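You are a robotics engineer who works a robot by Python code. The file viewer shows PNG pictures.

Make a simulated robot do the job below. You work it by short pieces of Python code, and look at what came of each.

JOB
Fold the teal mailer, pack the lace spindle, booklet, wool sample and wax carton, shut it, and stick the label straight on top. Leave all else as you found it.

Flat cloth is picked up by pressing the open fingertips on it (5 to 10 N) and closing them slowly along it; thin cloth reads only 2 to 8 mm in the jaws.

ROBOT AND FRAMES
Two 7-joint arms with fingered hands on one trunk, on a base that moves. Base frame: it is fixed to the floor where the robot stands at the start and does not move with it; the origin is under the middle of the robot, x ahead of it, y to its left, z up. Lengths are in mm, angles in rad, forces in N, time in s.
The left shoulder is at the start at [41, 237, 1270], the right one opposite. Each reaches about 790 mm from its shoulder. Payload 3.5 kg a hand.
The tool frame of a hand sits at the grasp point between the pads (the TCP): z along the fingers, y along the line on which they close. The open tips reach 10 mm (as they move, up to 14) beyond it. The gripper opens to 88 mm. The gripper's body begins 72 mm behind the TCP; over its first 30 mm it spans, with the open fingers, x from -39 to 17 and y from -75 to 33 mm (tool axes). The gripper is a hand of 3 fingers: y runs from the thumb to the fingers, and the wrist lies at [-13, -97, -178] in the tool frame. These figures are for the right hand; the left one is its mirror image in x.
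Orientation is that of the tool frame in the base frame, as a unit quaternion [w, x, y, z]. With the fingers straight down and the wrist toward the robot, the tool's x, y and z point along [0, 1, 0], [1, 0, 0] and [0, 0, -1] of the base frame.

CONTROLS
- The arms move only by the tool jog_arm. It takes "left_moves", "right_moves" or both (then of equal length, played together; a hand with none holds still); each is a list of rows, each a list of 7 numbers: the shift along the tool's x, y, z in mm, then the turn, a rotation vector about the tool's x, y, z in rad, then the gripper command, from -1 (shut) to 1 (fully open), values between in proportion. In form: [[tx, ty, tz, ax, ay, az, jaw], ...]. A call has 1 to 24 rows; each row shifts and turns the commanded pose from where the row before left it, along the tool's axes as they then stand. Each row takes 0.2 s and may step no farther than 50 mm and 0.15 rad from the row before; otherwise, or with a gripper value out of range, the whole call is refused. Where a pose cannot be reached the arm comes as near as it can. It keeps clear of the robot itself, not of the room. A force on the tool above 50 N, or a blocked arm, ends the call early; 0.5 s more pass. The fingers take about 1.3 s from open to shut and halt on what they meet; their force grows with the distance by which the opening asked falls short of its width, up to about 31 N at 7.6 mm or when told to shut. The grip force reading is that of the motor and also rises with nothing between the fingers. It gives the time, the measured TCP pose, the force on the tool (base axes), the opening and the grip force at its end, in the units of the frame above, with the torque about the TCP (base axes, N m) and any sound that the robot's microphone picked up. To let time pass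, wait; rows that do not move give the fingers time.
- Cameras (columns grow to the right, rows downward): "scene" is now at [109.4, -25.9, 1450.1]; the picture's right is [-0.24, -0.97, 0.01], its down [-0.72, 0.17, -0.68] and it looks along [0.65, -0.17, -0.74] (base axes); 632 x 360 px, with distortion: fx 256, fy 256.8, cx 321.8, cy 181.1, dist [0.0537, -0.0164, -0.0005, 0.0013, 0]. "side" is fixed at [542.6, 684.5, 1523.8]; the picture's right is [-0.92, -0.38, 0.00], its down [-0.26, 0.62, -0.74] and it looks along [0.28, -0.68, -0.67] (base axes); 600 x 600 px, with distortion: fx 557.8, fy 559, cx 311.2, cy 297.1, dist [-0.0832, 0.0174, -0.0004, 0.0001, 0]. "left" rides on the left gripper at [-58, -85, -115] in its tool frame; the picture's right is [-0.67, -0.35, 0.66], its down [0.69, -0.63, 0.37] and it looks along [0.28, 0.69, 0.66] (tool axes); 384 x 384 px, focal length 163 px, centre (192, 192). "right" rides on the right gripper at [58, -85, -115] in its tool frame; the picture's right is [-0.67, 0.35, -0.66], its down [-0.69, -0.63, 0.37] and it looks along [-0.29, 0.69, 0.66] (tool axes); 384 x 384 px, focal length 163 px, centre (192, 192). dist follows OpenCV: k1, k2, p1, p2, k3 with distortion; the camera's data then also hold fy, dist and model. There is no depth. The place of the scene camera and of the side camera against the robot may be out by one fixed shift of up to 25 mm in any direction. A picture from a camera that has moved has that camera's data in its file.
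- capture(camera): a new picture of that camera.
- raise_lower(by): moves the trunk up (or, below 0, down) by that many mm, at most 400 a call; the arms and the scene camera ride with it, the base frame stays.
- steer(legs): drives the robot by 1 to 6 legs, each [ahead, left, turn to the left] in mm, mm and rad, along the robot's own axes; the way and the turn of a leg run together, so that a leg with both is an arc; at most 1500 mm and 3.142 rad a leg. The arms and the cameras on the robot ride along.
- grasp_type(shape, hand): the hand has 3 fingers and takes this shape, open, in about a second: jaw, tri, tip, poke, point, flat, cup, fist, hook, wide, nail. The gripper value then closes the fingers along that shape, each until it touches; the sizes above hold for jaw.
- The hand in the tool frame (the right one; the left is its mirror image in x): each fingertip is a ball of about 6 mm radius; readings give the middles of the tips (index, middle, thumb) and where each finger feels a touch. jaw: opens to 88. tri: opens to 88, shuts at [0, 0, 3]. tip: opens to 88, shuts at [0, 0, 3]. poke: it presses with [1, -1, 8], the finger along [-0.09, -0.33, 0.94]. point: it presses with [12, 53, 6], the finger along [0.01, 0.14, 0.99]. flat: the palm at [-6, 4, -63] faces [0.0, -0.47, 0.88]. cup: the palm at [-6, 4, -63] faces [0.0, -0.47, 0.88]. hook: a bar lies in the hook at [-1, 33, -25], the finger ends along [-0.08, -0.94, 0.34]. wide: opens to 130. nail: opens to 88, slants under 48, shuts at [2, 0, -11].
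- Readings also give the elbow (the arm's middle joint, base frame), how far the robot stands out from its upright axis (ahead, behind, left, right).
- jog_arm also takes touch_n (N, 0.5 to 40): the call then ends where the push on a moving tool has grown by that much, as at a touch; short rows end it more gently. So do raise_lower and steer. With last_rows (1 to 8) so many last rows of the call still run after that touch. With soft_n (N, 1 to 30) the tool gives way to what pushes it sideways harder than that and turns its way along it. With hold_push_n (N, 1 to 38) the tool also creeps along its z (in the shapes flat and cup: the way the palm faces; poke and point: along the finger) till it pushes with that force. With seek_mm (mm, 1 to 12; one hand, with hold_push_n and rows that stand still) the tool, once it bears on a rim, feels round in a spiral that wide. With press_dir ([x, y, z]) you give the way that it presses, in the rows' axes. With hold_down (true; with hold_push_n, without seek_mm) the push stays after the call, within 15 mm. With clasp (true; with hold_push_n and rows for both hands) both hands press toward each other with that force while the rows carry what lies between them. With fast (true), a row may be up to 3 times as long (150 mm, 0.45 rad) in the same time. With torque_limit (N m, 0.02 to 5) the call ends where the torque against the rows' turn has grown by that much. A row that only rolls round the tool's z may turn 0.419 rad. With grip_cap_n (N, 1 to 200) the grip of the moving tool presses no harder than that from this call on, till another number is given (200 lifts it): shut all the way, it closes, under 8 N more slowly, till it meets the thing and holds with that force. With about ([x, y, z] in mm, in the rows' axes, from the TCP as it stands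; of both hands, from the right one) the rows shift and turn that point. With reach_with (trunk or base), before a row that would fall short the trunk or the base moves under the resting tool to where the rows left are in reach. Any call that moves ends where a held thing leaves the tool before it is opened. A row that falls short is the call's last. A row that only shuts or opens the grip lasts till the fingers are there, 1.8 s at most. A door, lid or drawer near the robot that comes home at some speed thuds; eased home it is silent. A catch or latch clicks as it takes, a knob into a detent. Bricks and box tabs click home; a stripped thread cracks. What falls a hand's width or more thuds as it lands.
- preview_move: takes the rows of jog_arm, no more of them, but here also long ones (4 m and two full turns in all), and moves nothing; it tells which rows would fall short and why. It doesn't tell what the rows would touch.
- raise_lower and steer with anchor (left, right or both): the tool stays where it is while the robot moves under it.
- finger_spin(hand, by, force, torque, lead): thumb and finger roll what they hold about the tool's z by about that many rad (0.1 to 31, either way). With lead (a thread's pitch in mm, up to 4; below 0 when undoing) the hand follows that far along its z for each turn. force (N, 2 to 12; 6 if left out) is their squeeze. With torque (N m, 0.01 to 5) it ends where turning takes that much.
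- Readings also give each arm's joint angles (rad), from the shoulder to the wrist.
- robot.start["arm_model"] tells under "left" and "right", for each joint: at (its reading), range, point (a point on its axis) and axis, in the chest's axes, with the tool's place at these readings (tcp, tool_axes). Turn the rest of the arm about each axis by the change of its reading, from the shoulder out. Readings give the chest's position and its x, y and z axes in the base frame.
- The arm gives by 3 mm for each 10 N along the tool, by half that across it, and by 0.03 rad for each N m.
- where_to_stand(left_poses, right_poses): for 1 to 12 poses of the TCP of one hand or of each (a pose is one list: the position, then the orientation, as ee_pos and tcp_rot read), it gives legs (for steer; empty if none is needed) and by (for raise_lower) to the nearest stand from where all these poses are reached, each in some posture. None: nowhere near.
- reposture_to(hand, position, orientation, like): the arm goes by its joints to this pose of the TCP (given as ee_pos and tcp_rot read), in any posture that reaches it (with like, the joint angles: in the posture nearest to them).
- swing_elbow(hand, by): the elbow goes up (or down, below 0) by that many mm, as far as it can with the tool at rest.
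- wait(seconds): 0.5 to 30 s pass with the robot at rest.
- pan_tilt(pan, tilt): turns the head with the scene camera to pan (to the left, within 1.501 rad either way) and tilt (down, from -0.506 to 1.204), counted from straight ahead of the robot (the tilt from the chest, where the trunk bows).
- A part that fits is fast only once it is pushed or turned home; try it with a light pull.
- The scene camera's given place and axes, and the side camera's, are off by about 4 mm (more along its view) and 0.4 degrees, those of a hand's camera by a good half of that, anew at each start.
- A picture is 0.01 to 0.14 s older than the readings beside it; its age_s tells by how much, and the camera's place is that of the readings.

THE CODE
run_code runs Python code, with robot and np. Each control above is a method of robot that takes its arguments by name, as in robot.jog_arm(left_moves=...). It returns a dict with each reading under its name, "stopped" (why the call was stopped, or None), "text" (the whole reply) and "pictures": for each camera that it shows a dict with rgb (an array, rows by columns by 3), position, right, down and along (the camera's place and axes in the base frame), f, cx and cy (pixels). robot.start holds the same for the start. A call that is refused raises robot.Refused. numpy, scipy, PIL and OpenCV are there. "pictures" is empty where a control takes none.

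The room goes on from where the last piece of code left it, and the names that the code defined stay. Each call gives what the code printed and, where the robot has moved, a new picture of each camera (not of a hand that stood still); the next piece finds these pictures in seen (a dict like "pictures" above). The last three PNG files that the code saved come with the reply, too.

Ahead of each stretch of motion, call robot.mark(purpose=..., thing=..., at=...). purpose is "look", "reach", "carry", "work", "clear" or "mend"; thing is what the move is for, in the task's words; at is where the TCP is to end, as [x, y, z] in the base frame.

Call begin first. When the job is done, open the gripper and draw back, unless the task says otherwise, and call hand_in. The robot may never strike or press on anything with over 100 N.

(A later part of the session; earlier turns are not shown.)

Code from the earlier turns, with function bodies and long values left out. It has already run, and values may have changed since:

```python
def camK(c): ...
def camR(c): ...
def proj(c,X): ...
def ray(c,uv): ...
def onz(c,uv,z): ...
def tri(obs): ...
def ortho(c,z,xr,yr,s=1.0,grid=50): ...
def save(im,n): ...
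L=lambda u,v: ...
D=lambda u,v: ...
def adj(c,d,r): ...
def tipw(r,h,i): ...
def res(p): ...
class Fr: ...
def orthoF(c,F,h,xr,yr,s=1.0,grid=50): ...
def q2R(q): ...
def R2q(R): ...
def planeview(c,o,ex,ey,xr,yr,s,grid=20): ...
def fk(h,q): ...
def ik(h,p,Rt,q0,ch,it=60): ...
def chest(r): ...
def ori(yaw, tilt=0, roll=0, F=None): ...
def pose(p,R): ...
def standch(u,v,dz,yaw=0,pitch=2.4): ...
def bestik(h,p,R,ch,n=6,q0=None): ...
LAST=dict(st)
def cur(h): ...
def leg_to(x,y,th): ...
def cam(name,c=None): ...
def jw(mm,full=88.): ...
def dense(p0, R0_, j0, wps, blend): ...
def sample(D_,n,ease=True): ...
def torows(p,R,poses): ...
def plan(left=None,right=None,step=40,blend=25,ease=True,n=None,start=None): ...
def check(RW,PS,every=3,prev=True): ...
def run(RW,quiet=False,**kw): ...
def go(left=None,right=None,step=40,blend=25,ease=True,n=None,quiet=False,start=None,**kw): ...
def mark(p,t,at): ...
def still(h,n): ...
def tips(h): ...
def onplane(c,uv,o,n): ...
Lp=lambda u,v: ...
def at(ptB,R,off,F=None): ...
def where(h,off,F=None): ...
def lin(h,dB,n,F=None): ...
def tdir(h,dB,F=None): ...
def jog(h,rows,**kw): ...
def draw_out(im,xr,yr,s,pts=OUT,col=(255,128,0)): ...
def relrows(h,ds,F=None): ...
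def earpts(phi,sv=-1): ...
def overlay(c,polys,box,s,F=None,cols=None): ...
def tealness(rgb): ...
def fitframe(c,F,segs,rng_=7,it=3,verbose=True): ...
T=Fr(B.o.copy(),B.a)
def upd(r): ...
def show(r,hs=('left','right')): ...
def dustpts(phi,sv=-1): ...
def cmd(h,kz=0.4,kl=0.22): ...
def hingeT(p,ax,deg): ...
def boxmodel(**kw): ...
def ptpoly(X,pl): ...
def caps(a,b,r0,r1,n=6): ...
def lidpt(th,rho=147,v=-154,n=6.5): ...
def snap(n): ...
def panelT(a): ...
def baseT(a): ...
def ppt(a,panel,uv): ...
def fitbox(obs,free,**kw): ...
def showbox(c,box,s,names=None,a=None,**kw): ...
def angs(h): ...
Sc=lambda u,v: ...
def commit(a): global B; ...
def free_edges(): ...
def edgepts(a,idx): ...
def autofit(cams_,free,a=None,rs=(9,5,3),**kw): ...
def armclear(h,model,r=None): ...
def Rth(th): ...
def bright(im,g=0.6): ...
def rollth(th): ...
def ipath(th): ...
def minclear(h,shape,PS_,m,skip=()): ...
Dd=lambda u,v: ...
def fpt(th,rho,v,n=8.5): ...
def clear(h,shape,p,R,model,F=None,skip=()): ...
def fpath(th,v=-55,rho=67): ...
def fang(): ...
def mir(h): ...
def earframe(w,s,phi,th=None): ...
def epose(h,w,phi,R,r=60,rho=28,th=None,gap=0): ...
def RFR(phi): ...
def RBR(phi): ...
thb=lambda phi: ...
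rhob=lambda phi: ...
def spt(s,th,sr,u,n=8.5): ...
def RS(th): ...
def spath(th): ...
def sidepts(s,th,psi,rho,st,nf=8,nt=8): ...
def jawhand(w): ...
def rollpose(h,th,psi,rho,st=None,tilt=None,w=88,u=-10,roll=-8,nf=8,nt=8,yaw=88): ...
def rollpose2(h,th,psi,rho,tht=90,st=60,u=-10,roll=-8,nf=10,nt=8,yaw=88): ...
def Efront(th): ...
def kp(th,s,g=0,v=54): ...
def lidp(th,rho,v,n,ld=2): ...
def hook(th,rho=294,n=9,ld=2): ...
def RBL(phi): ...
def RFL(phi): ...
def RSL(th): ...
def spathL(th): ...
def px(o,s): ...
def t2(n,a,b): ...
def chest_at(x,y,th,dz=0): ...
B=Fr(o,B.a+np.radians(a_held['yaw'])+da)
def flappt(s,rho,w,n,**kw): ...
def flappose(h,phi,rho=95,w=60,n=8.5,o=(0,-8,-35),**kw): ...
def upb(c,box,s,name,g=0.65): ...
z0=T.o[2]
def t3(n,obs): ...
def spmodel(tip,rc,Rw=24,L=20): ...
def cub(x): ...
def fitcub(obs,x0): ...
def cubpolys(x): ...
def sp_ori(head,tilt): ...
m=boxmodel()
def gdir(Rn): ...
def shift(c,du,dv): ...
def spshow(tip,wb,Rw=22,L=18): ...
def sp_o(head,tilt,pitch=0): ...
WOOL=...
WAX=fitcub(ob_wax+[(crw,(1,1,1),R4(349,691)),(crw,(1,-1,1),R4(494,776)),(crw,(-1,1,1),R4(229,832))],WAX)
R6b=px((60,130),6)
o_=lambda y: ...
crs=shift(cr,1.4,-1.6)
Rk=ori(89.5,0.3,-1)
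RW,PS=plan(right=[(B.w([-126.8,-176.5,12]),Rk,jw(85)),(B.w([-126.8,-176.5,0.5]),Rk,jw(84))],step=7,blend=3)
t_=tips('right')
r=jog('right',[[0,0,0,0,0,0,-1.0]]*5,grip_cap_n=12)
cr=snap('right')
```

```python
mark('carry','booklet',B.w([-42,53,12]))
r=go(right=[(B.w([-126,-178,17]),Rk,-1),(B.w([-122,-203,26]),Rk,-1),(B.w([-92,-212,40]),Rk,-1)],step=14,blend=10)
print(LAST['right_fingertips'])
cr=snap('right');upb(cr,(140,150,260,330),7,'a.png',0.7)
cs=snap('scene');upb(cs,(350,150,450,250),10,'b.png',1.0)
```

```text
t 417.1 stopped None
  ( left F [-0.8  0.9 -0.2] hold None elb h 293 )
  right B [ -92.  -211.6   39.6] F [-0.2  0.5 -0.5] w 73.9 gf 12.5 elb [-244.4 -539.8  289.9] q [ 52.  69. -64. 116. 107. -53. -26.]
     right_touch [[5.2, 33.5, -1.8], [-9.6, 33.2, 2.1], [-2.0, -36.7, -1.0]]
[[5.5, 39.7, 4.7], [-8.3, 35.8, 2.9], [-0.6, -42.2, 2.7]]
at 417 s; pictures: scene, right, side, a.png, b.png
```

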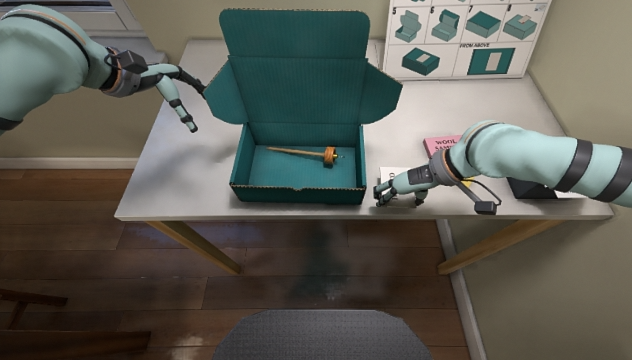

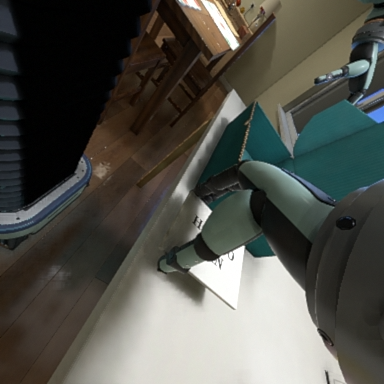

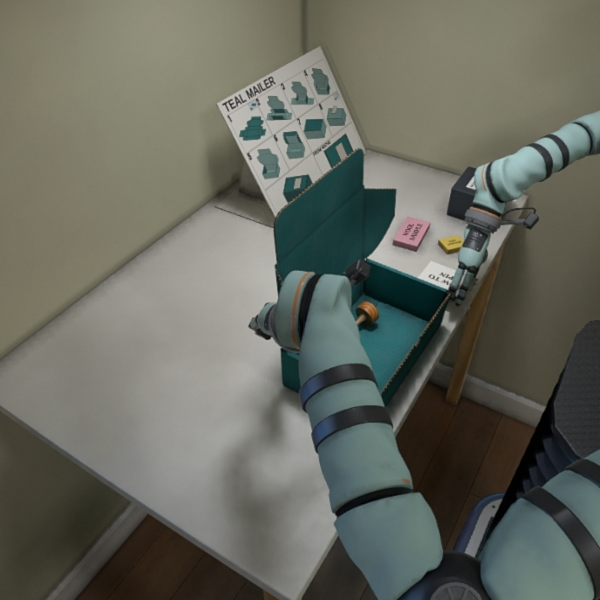

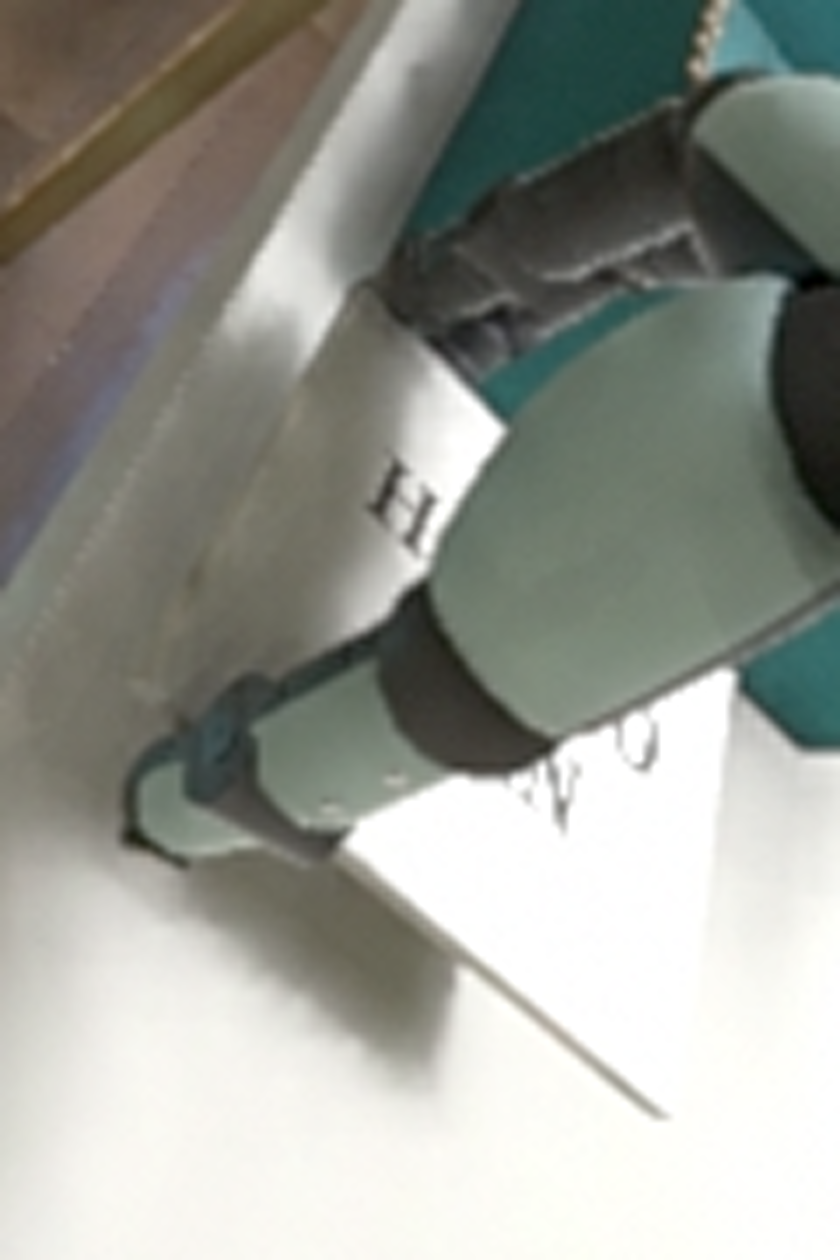

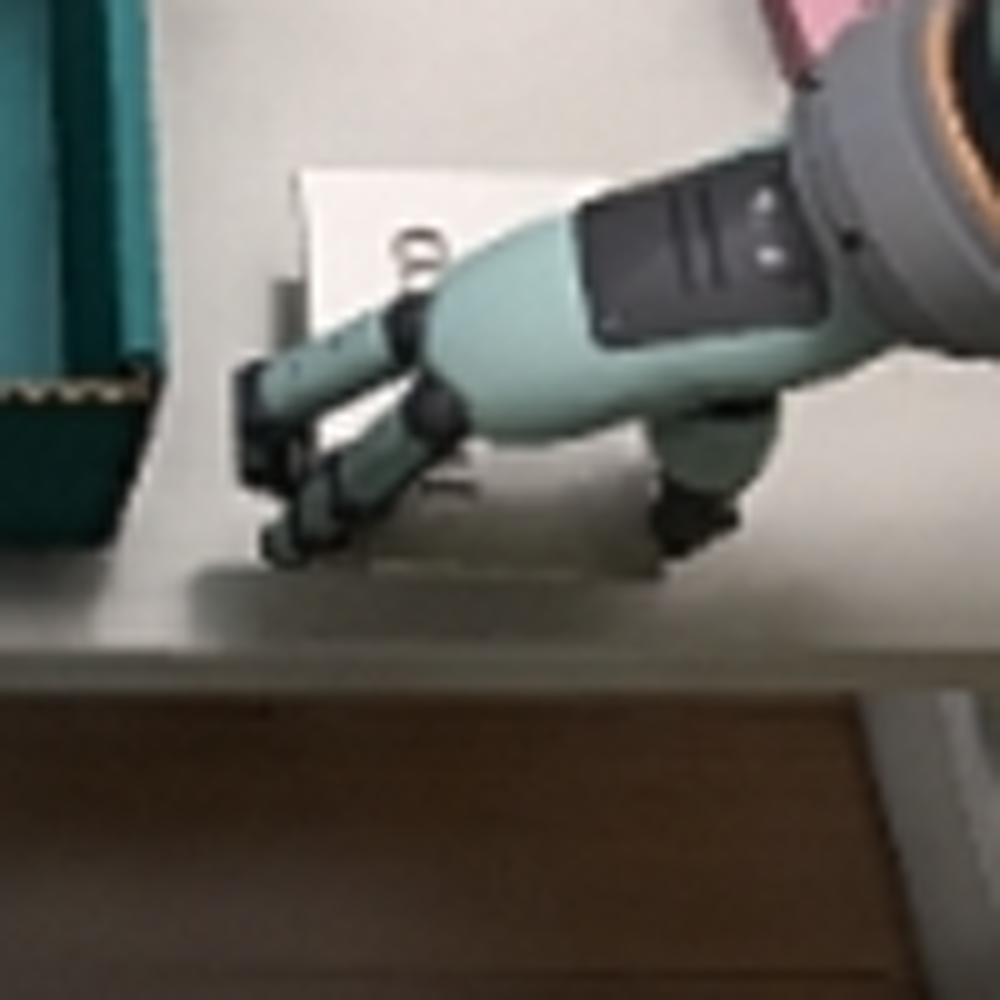

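```python
BK={'book':[(np.array([x,y,0.]),3.) for x in (-86,-40,13) for y in (-36,0,33)]}
WR=[(B.w([-68,-208,112]),ori(88,0,-2),-1),(B.w([-48,-90,116]),ori(86,0,-2),-1),(B.w([-44,46,98]),ori(85,0,0),-1),(B.w([-44,58,45]),ori(85,0,2),-1),(B.w([-44,58,13.5]),ori(85,0,3),-1)]
RW,PS=plan(right=WR,step=32,blend=30)
H_=dict(jawhand(72));H_.update(BK)
mc=minclear('right',H_,PS['right'][:-2],m);print(len(RW['right']),mc,clear('right',H_,*PS['right'][-1][:2],m))
print(robot.preview_move(right_moves=RW['right'])['text'][:40])
if min(float(v.split()[0]) for v in mc.values())>6:
    r=run(RW)
    cl=snap('left');upb(cl,(180,120,384,340),5,'b.png',0.8)
```

```text
15 {'palm': '43 front', 'wrist': '56 front', 'cam': '67 front', 'index': '18 innL', 'middle': '15 sideR', 'thumb': '22 innR', 'book': '20 front'} {'palm': '32 front', 'wrist': '32 front', 'cam': '35 front', 'index': '4 base', 'middle': '3 base', 'thumb': '4 base', 'book': '5 base'}
every row is in reach
right fingertips a
t 420.5 stopped None
  ( left F [-0.3  0.8  0.2] hold None elb h 293 )
  right B [-47.   60.3  11.4] F [1.  0.5 1.5] w 74.0 gf 12.0 elb [-135.9 -304.8  236.9] q [ 71.  20. -74.  79.  93. -54.  -0.]
     right_touch [[4.2, 32.9, 0.0], [-10.0, 32.9, 5.5], [0.5, -38.1, -2.2]]
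at 420 s; pictures: scene, right, side, b.png
```

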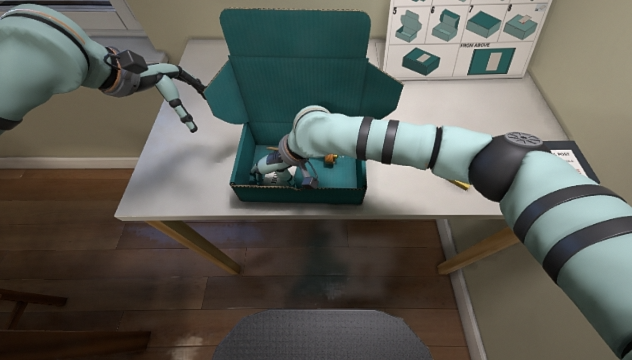

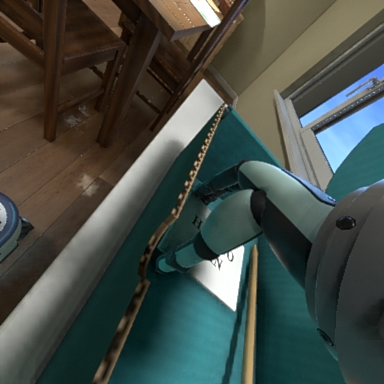

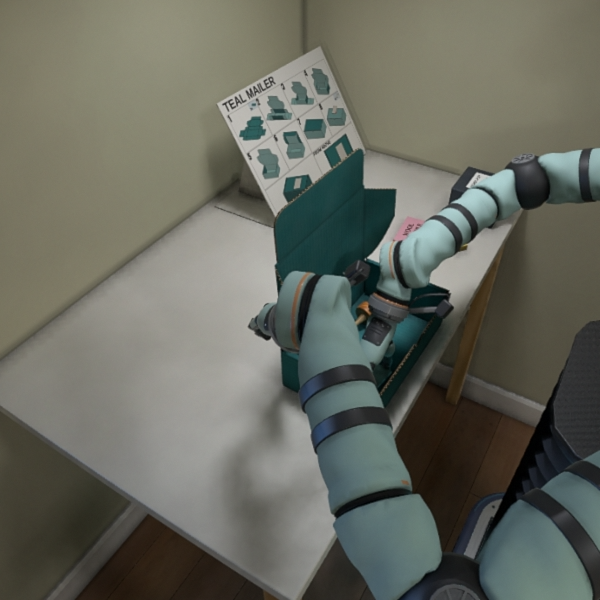

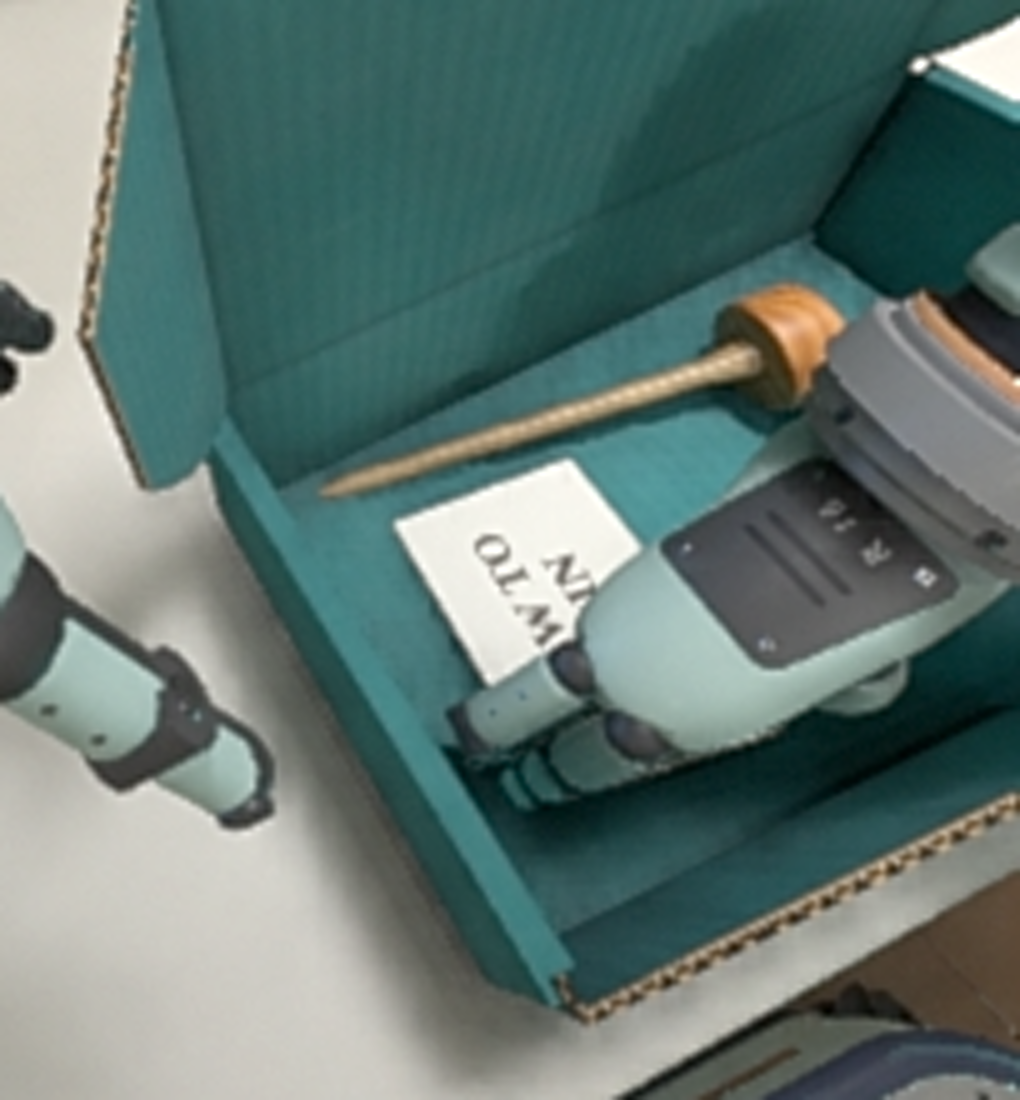

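```python
mark('clear','booklet',B.w([-40,30,112]))
rows=lin('right',[0,0,2],2)
rows[0][6]=jw(80);rows[1][6]=jw(85)
r=jog('right',rows+[[0,0,0,0,0,0,jw(85)]],grip_cap_n=200)
Rwo=ori(5.3,0.5,-2,F=T);pwo=T.w([5.5,-422,40])
WR=[(B.w([-42,50,70]),ori(84,0,2),jw(80)),(B.w([-34,-10,114]),ori(72,0,0),jw(72)),(B.w([-24,-190,114]),ori(42,-4,0),jw(70)),(B.w([30,-310,92]),ori(17,-2,0),jw(70)),(pwo,Rwo,jw(70))]
RW,PS=plan(right=WR,step=45,blend=30)
mc=minclear('right',jawhand(76),PS['right'][1:],m);print(len(RW['right']),mc);check(RW,PS,every=3)
if min(float(v.split()[0]) for v in mc.values())>6 and LAST['right_grip_width']>78:
    mark('reach','wool sample',T.w([5.5,-422,9]))
    r=run(RW)
    cr=snap('right');upb(cr,(60,130,260,330),6,'a.png',1.0)
```

```text
t 422.2 stopped None
  ( left F [-0.3 -0.1 -0.2] hold None elb h 293 )
  right B [-46.3  57.4  12. ] F [-0.2 -0.4 -0.2] w 81.5 gf 0.0 elb [-136.  -302.7  241.5] q [ 72.  20. -74.  79.  93. -55.   0.]
14 {'palm': '32 dustR', 'wrist': '67 dustR', 'cam': '92 front', 'index': '19 dustR', 'middle': '15 dustR', 'thumb': '27 sideR'}
right 2 tcp [-36.6   9.2  99.7] err 0 q [ 78.  34. -72.  98.  90. -59.  21.] elb [-123.7 -364.   299. ] wr [-46.  -88.3 277.6]
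right 5 tcp [ -28.  -117.3  114. ] err 0 q [ 74.  56. -71. 115.  81. -62.  45.] elb [-163.  -467.2  329.4] wr [ -69.5 -197.7  295.7]
right 8 tcp [  -2.1 -238.7  105.1] err 0 q [ 68.  72. -70. 118.  76. -60.  57.] elb [-220.1 -532.2  348. ] wr [ -69.4 -295.   288.1]
right 11 tcp [  58.3 -335.4   66.7] err 0 q [ 61.  74. -69. 105.  67. -54.  64.] elb [-238.  -544.6  334.4] wr [ -31.7 -365.1  246.1]
right 13 tcp [  88.3 -362.1   40. ] err 0 q [ 59.  70. -69.  95.  63. -50.  63.] elb [-230.1 -535.8  316.1] wr [  -8.4 -382.   217.3]
every row is in reach
right fingertips at the last pose, as now bent (base frame): [[778.0, -335.0, 842.0], [777.0, -349.0, 843.0], [682.0, -335.0, 843.0]]
t 426.2 stopped None
  ( left F [ 0.8 -0.6  0.5] hold None elb h 294 )
  right B [  90.  -362.6   41.8] F [-0.7  0.2  0.1] w 74.4 gf 0.0 elb [-232.7 -540.9  317.9] q [ 59.  70. -69.  96.  63. -51.  63.]
at 426 s; pictures: scene, right, side, a.png
```

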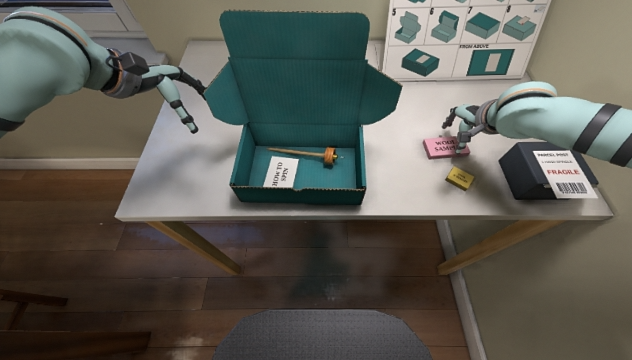

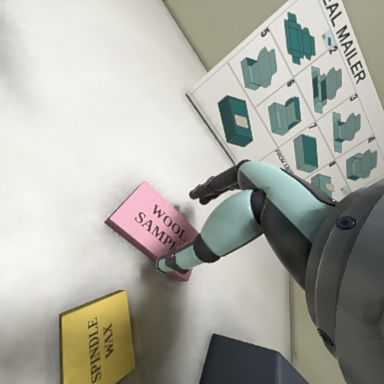

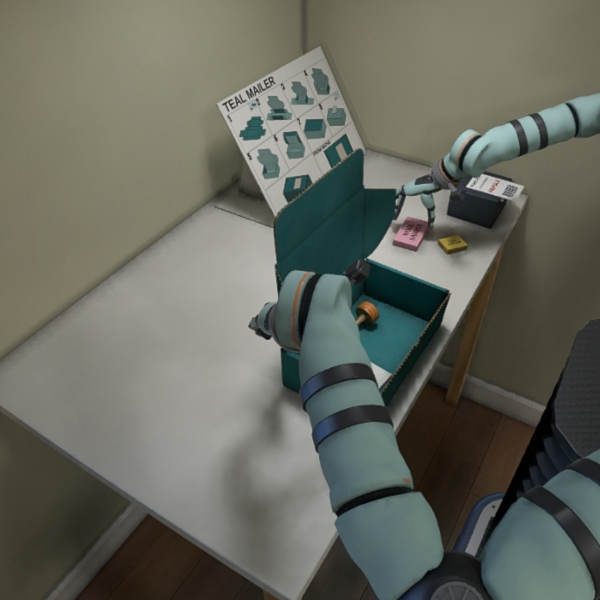

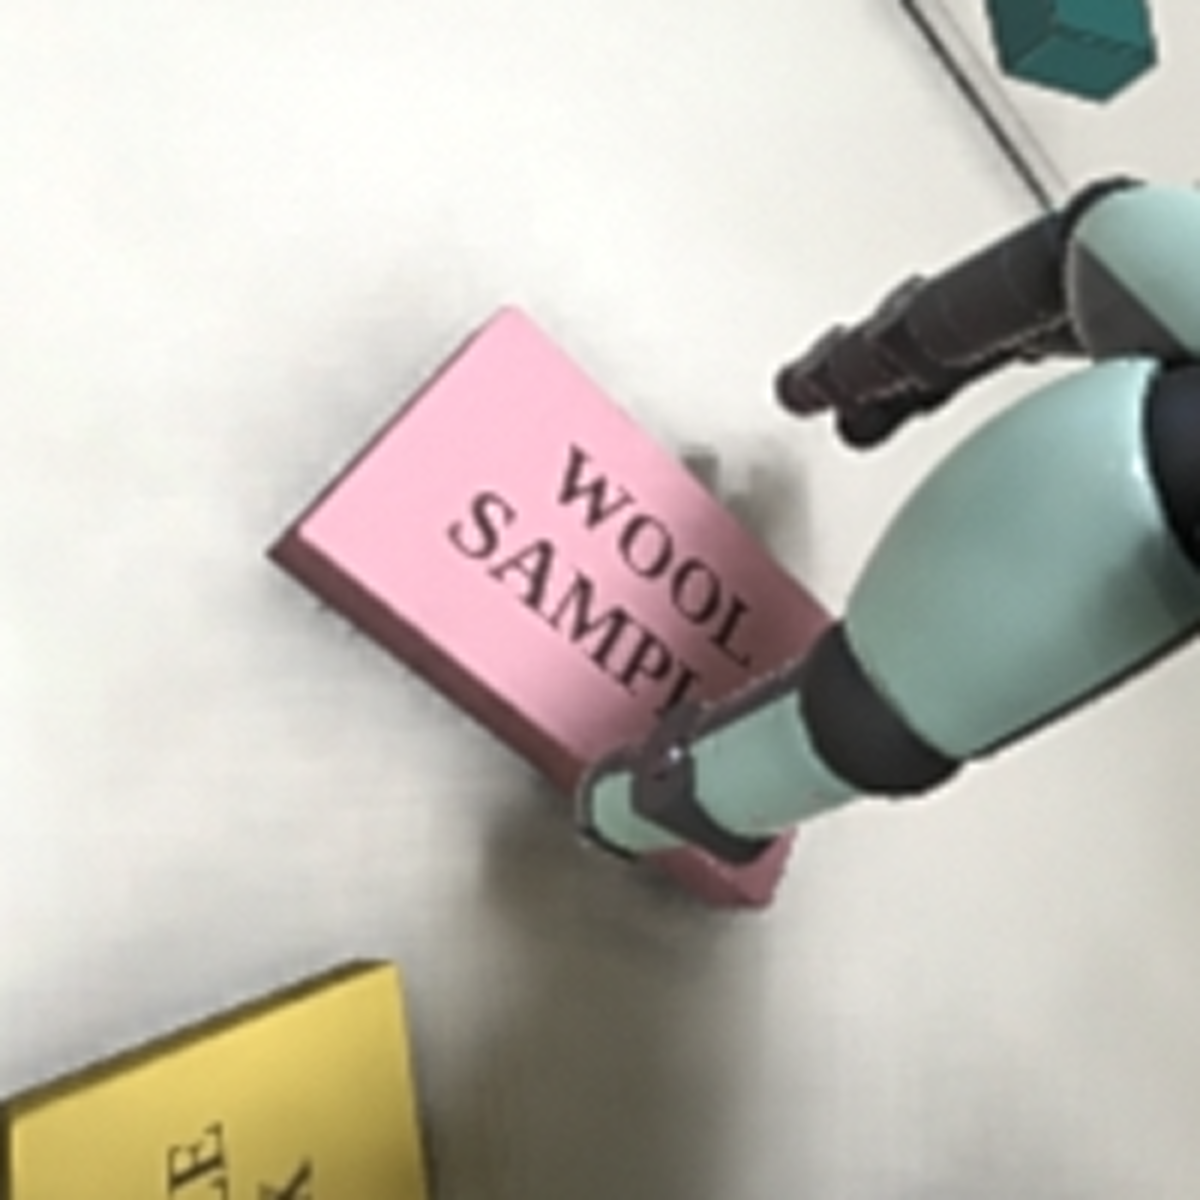

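```python
crs=shift(cr,1.4,-1.6);print(LAST['right_fingertips'])
x=fitcub([(crs,(1,1,1),R6b(512,303)),(crs,(-1,1,1),R6b(299,531)),(crs,(-1,1,0),R6b(264,555)),(crs,(-1,-1,1),R6b(768,907)),(crs,(-1,-1,0),R6b(716,908))],WOOL)
xw=fitcub([(crs,(1,-1,1),R6b(395,962)),(crs,(1,-1,0),R6b(358,960)),(crs,(1,1,1),R6b(10,1109)),(crs,(-1,-1,1),(135.5,368))],WAX)
c_=(x[:2]+np.array([5.5,-422]))/2
if np.linalg.norm(x[:2]-[5.5,-422])<7:
    Rwo=ori((x[2]+5.3)/2,0.5,-2,F=T)
    RW,PS=plan(right=[(T.w([c_[0],c_[1]+1,9.5]),Rwo,jw(68))],step=12)
    RW['right']+=[[0,0,0,0,0,0,-1.0]]*3
    r=run(RW,grip_cap_n=10)
    print(T.l(cur('right')[0]),LAST['right_fingertips'])
```

```text
[[5.2, 38.7, 4.9], [-9.4, 41.2, 3.2], [-0.1, -41.8, 2.5]]
[   3.8 -421.2    5.4   53.9   98.7   14.3] [0.2 0.2 0.1 0.2 0.2]
[ -87.8 -430.9   51.5   49.8   39.    13. ] [0.6 0.9 1.2 1.1]
t 429.1 stopped None
  ( left F [0.1 0.3 0.8] hold None elb h 294 )
  right B [  85.9 -360.3   11.2] F [1.2 0.2 0.3] w 58.0 gf 10.3 elb [-231.4 -535.1  298.6] q [ 56.  67. -69.  93.  58. -49.  65.]
     right_mean force [0.35, -0.27, 0.02]
     right_touch [[5.4, 28.2, -2.5], [-9.5, 26.1, 2.6], [0.1, -27.1, 2.2]]
[   3.2 -420.1   11.2] [[5.4, 34.4, 6.0], [-9.2, 31.1, 2.6], [0.3, -30.5, 3.1]]
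at 429 s; pictures: scene, right, side
```

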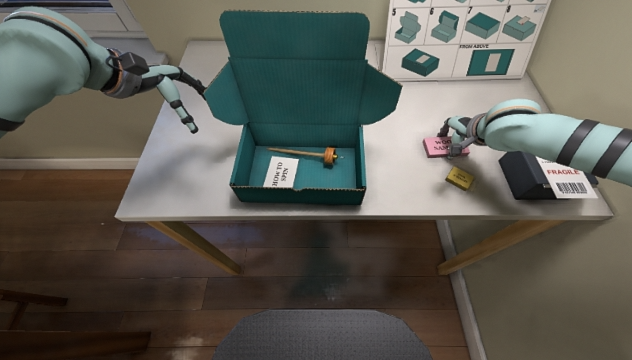

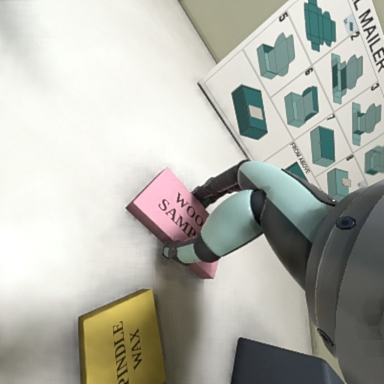

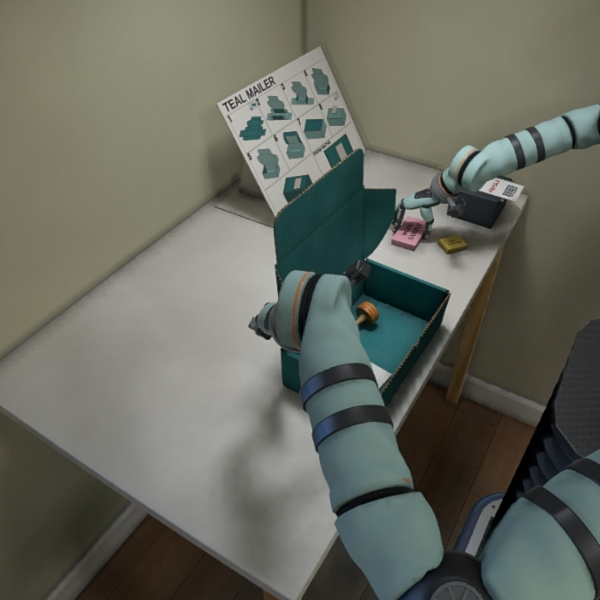

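```python
WK={'wool':[(np.array([x,y,6.]),7.) for x in (-45,0,45) for y in (-20,20)]}
o_=lambda y:ori(y,0.5,-2)
mark('carry','wool sample',B.w([-9,57,18.5]))
r=go(right=[(B.w([84,-358,36]),o_(8),-1)],step=14)
if all(t is not None for t in LAST['right_touch'][1:]):
    WR=[(B.w([30,-290,92]),o_(22),-1),(B.w([-18,-205,118]),o_(40),-1),(B.w([-18,-60,118]),o_(66),-1),(B.w([-10,44,96]),o_(83),-1),(B.w([-9,56,48]),o_(85),-1),(B.w([-9,56,20]),o_(85),-1)]
    RW,PS=plan(right=WR,step=36,blend=30)
    H_=dict(jawhand(56));H_.update(WK)
    mc=minclear('right',H_,PS['right'][:-2],m);print(len(RW['right']),mc)
    if min(float(v.split()[0]) for v in mc.values())>6:
        r=run(RW)
        cl=snap('left');upb(cl,(180,120,384,340),5,'b.png',0.8)
```

```text
t 429.9 stopped None
  ( left F [-0.5 -0.5  0.7] hold None elb h 294 )
  right B [  83.6 -357.4   35.8] F [-0.6 -0.2 -0.4] w 57.5 gf 10.9 elb [-233.1 -539.   313.2] q [ 58.  70. -68.  97.  61. -52.  65.]
     right_touch [[4.9, 28.2, -2.5], [-8.8, 26.8, 2.8], [-0.1, -26.7, 3.2]]
17 {'palm': '33 dustR', 'wrist': '54 lid', 'cam': '69 front', 'index': '24 dustR', 'middle': '15 dustR', 'thumb': '27 sideR', 'wool': '19 sideR'}
t 434.5 stopped None
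  ( left F [ 0.4 -0.   0.4] hold None elb h 290 )
  right B [-9.2 55.9 21.9] F [ 0.4 -0.2  0.5] w 57.7 gf 10.0 elb [-133.5 -305.4  253.3] q [ 74.  20. -73.  75.  93. -52.  -6.]
     right_touch [[4.7, 28.5, -2.0], [-9.2, 27.9, 3.0], [-0.5, -27.1, 2.5]]
at 434 s; pictures: scene, right, side, b.png
```

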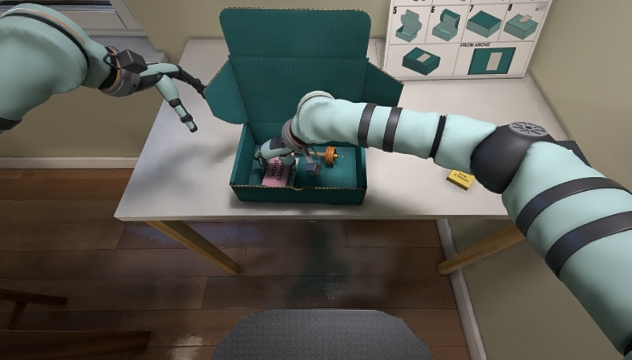

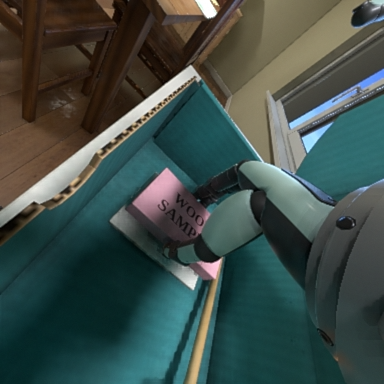

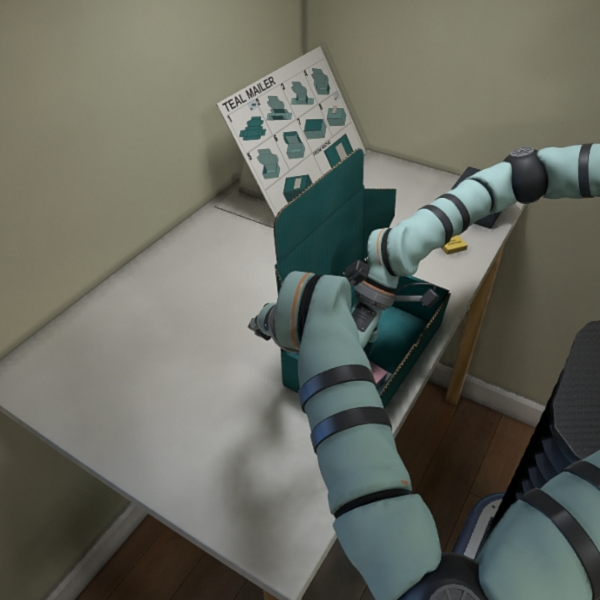

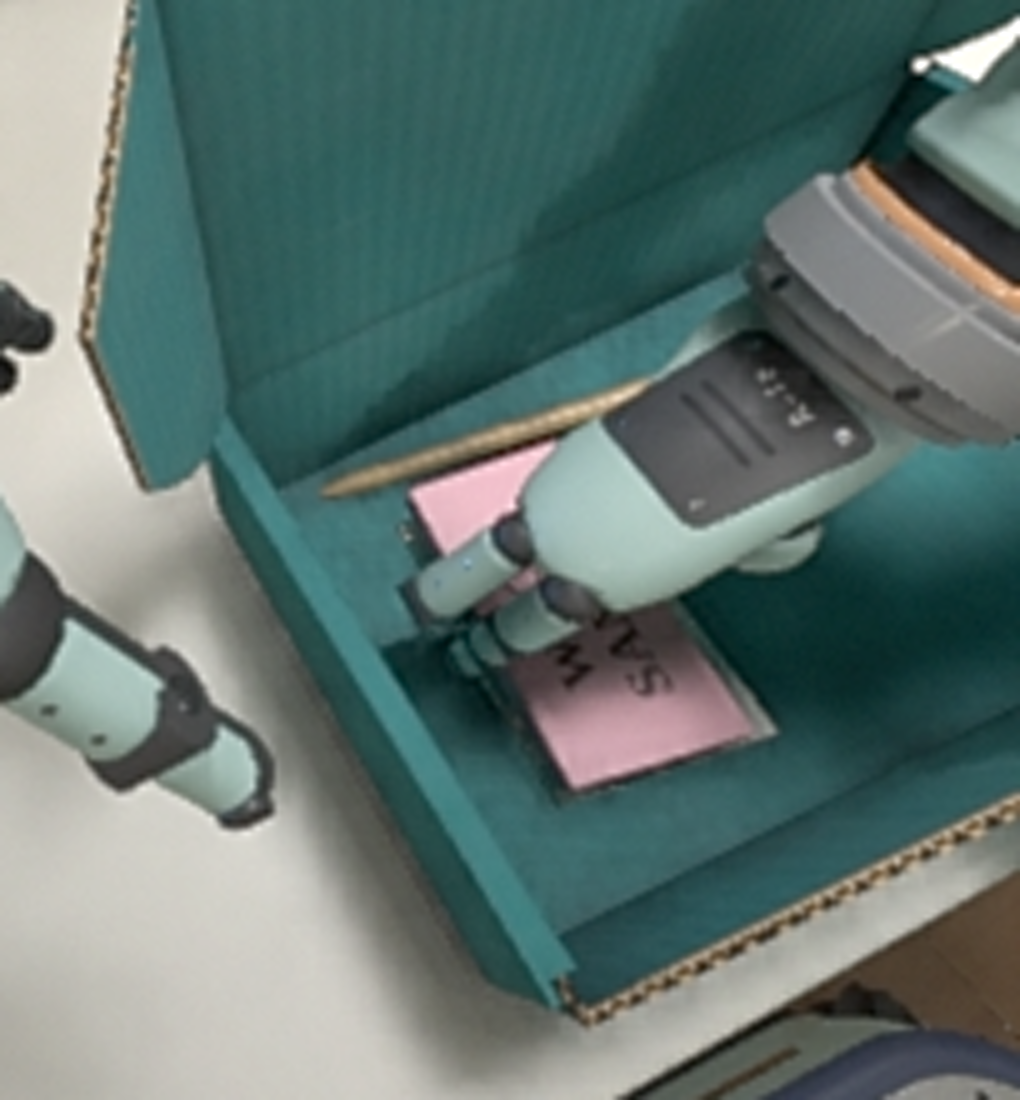

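```python
r=jog('right',lin('right',[0,0,-4],2),touch_n=2)
mark('clear','wool sample',B.w([-14,10,114]))
r=jog('right',[[0,0,0,0,0,0,jw(64)],[0,0,0,0,0,0,jw(72)]],grip_cap_n=200)
Rwx=ori(51.4,0.5,-2,F=T);pwx=T.w([-87.3,-431.3,38])
WR=[(B.w([-11,50,72]),ori(84,0,-1),jw(72)),(B.w([-20,-10,114]),ori(78,0,0),jw(68)),(B.w([-24,-190,114]),ori(64,-3,0),jw(66)),(B.w([-8,-330,88]),ori(56,-1,0),jw(66)),(pwx,Rwx,jw(66))]
RW,PS=plan(right=WR,step=45,blend=30)
mc=minclear('right',jawhand(70),PS['right'][1:],m);print(len(RW['right']),mc);check(RW,PS,every=3)
if min(float(v.split()[0]) for v in mc.values())>6 and LAST['right_grip_width']>66:
    mark('reach','wax carton',T.w([-87.3,-431.3,9]))
    r=run(RW)
    cr=snap('right');upb(cr,(60,130,260,330),6,'a.png',1.0)
```

```text
t 435.7 stopped stopped in row 2 (right hand): the force on the tool changed by as much as was asked; the commanded pose now lies on the row's line, as far along as the tool got
  ( left F [-0.8 -0.3  0.1] hold None elb h 290 )
  right B [-9.  55.6 19.5] F [-0.1  0.3  0.6] w 57.6 gf 9.8 elb [-131.3 -301.6  250.3] q [ 74.  20. -73.  75.  93. -52.  -6.]
     right_touch [[5.6, 28.1, -3.4], [-8.9, 28.1, 3.6], [0.3, -26.5, 2.6]]
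t 437.2 stopped None
  ( left F [0.2 0.5 0.6] hold None elb h 290 )
  right B [-8.9 55.5 19.4] F [ 0.7 -0.1  0.5] w 75.2 gf 0.1 elb [-131.3 -301.6  250.3] q [ 74.  20. -73.  75.  93. -52.  -6.]
     right_mean force [-0.01, 0.03, 0.19]
13 {'palm': '43 dustR', 'wrist': '47 dustR', 'cam': '92 front', 'index': '20 sideR', 'middle': '19 sideR', 'thumb': '23 innR'}
right 2 tcp [-18.    2.  104.3] err 0 q [ 79.  35. -72.  94.  96. -58.  11.] elb [-123.5 -364.1  305. ] wr [-24.3 -95.4 282.2]
right 5 tcp [ -22.6 -128.8  114. ] err 0 q [ 73.  58. -70. 110.  96. -57.  16.] elb [-169.7 -473.7  329.9] wr [ -43.5 -218.   295.1]
right 8 tcp [ -15.9 -261.   100.8] err 0 q [ 63.  77. -66. 112. 103. -49.   2.] elb [-243.8 -547.2  349.5] wr [ -50.5 -345.8  281.9]
right 11 tcp [  -4.9 -365.1   49.5] err 0 q [ 49.  83. -63. 102. 114. -39. -25.] elb [-288.6 -571.9  341. ] wr [ -55.1 -448.9  227.4]
right 12 tcp [  -4.  -375.6   38. ] err 0 q [ 47.  83. -62. 100. 115. -37. -29.] elb [-291.5 -572.8  335.5] wr [ -56.6 -459.1  215.4]
every row is in reach
right fingertips at the last pose, as now bent (base frame): [[666.0, -298.0, 834.0], [674.0, -311.0, 834.0], [606.0, -362.0, 834.0]]
t 441.0 stopped None
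  ( left F [ 0.7 -0.1 -0.6] hold None elb h 291 )
  right B [  -4.1 -375.    36.1] F [ 0.2 -1.  -1.3] w 65.7 gf 0.1 elb [-289.5 -578.9  337.3] q [ 48.  83. -63. 101. 114. -37. -27.]
at 441 s; pictures: scene, right, side, a.png
```

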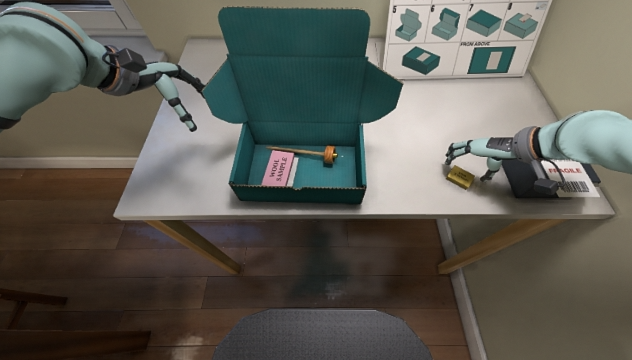

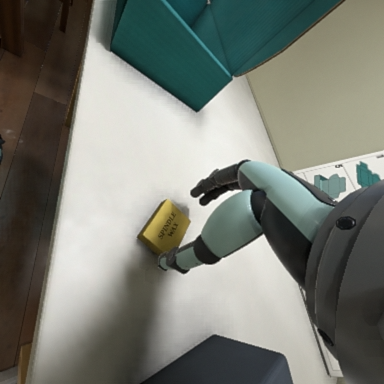

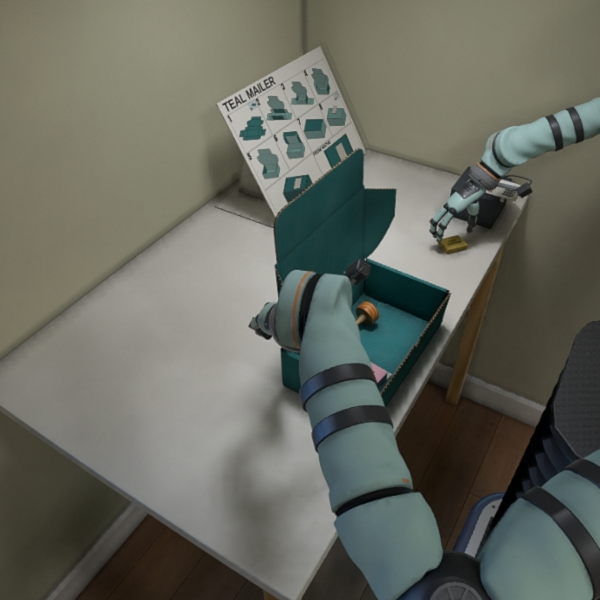

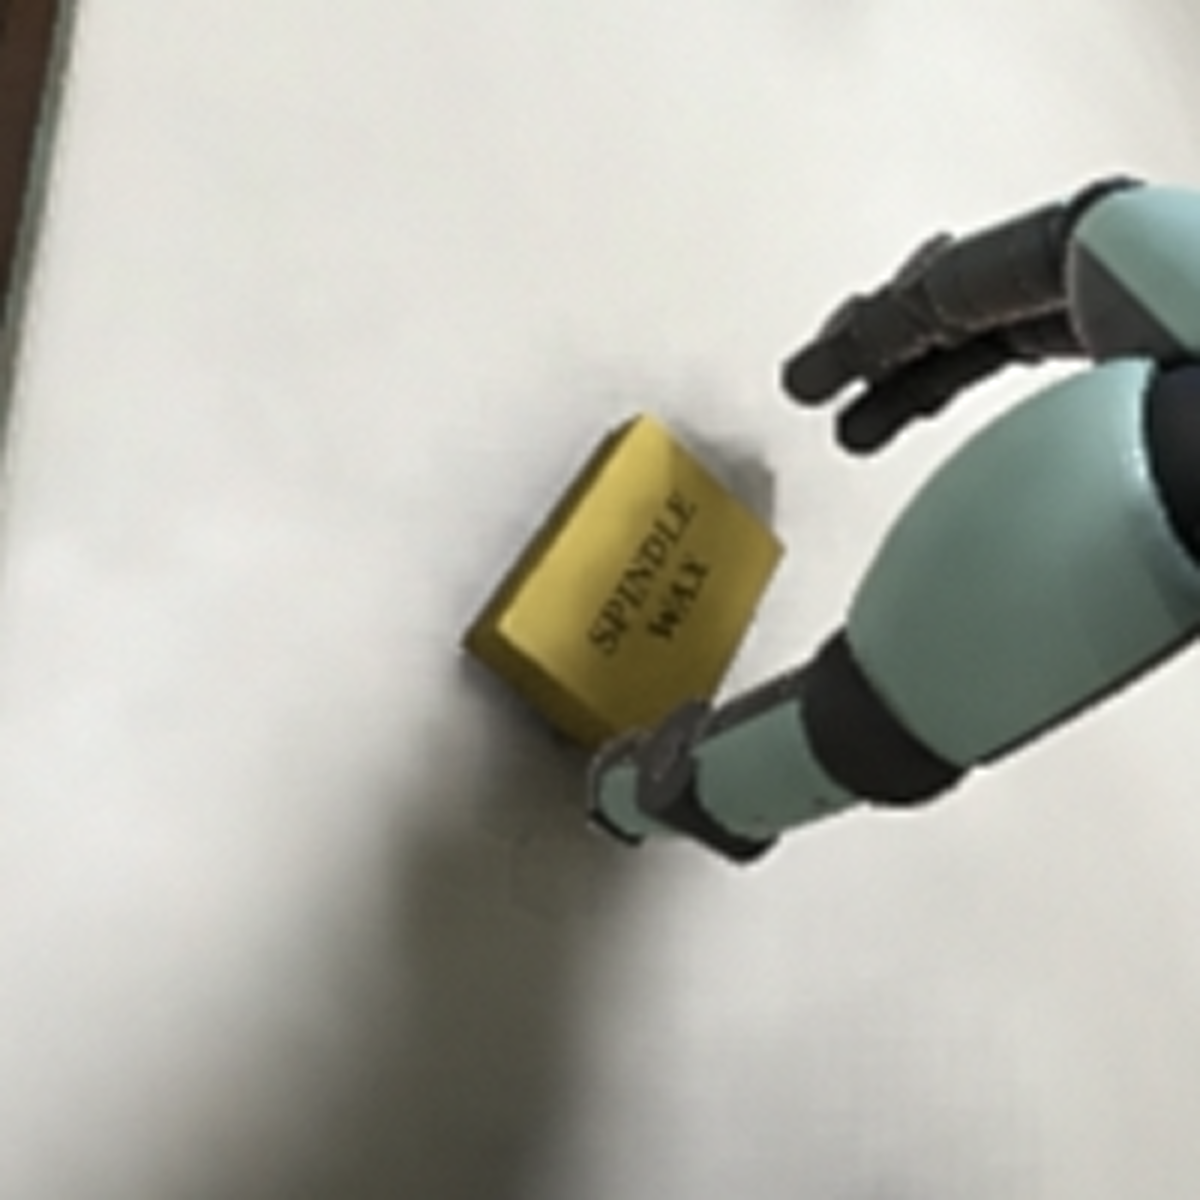

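```python
crs=shift(cr,1.4,-1.6)
x=fitcub([(crs,(1,1,1),R6b(645,412)),(crs,(1,-1,1),R6b(786,550)),(crs,(-1,1,1),R6b(495,628)),(crs,(-1,1,0),R6b(459,644)),(crs,(1,1,0),R6b(610,434))],[-87,-431,51,50,39,13])
c_=(x[:2]*2+np.array([-87.3,-431.3]))/3
ok=False
if np.linalg.norm(x[:2]-[-87.3,-431.3])<7:
    Rwx=ori((x[2]+51.4)/2,0.5,-2,F=T)
    RW,PS=plan(right=[(T.w([c_[0]-0.8,c_[1]+0.6,9.5]),Rwx,jw(64))],step=12)
    RW['right']+=[[0,0,0,0,0,0,-1.0]]*3
    r=run(RW,grip_cap_n=10)
    print(T.l(cur('right')[0]),LAST['right_fingertips']);hw=T.l(cur('right')[0])[2]
    ok=all(t is not None for t in LAST['right_touch'])
if ok:
    WK={'wax':[(np.array([x_,y_,5.]),7.) for x_ in (-14,14) for y_ in (-19,19)]}
    mark('carry','wax carton',B.w([-16,-30,hw+3]))
    WR=[(B.w([-5,-370,42]),o_(55),-1),(B.w([-16,-290,96]),o_(60),-1),(B.w([-24,-200,116]),o_(66),-1),(B.w([-22,-70,114]),o_(80),-1),(B.w([-16,-32,70]),o_(86),-1),(B.w([-16,-30,hw+6]),o_(86),-1)]
    RW,PS=plan(right=WR,step=36,blend=28)
    H_=dict(jawhand(52));H_.update(WK)
    mc=minclear('right',H_,PS['right'][1:-2],m);print(len(RW['right']),mc)
    if min(float(v.split()[0]) for v in mc.values())>6:
        r=run(RW)
        cl=snap('left');upb(cl,(180,120,384,340),5,'b.png',0.8)
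```

```text
[ -89.4 -431.7   51.7   48.2   38.9   12. ] [0.2 0.  0.2 0.2 0.2]
t 443.6 stopped None
  ( left F [ 0.6 -1.2  0.4] hold None elb h 291 )
  right B [  -5.9 -376.1    8.9] F [-0.  -0.3 -0.2] w 44.4 gf 9.9 elb [-290.2 -575.3  320.1] q [ 45.  80. -63.  99. 112. -34. -30.]
     right_mean force [0.21, -0.01, 0.05]
     right_touch [[5.1, 25.2, 3.8], [-8.6, 24.7, 3.4], [-0.1, -25.7, 1.6]]
[ -89.2 -431.7    8.9] [[5.2, 28.4, 3.0], [-8.5, 28.7, 3.0], [0.8, -29.0, 1.8]]
15 {'palm': '50 dustR', 'wrist': '41 dustR', 'cam': '64 front', 'index': '23 sideR', 'middle': '23 sideR', 'thumb': '22 innR', 'wax': '20 sideR'}
t 447.8 stopped None
  ( left F [-0.3 -1.1 -0.5] hold None elb h 295 )
  right B [-13.2 -28.4  16.5] F [-0.1 -0.1 -0.4] w 44.2 gf 9.9 elb [-144.3 -382.6  252. ] q [ 68.  35. -72.  88.  94. -52. -10.]
     right_touch [[5.0, 24.7, 2.8], [-9.5, 24.5, 3.1], [-0.5, -24.5, 1.8]]
at 448 s; pictures: scene, right, side, b.png
```

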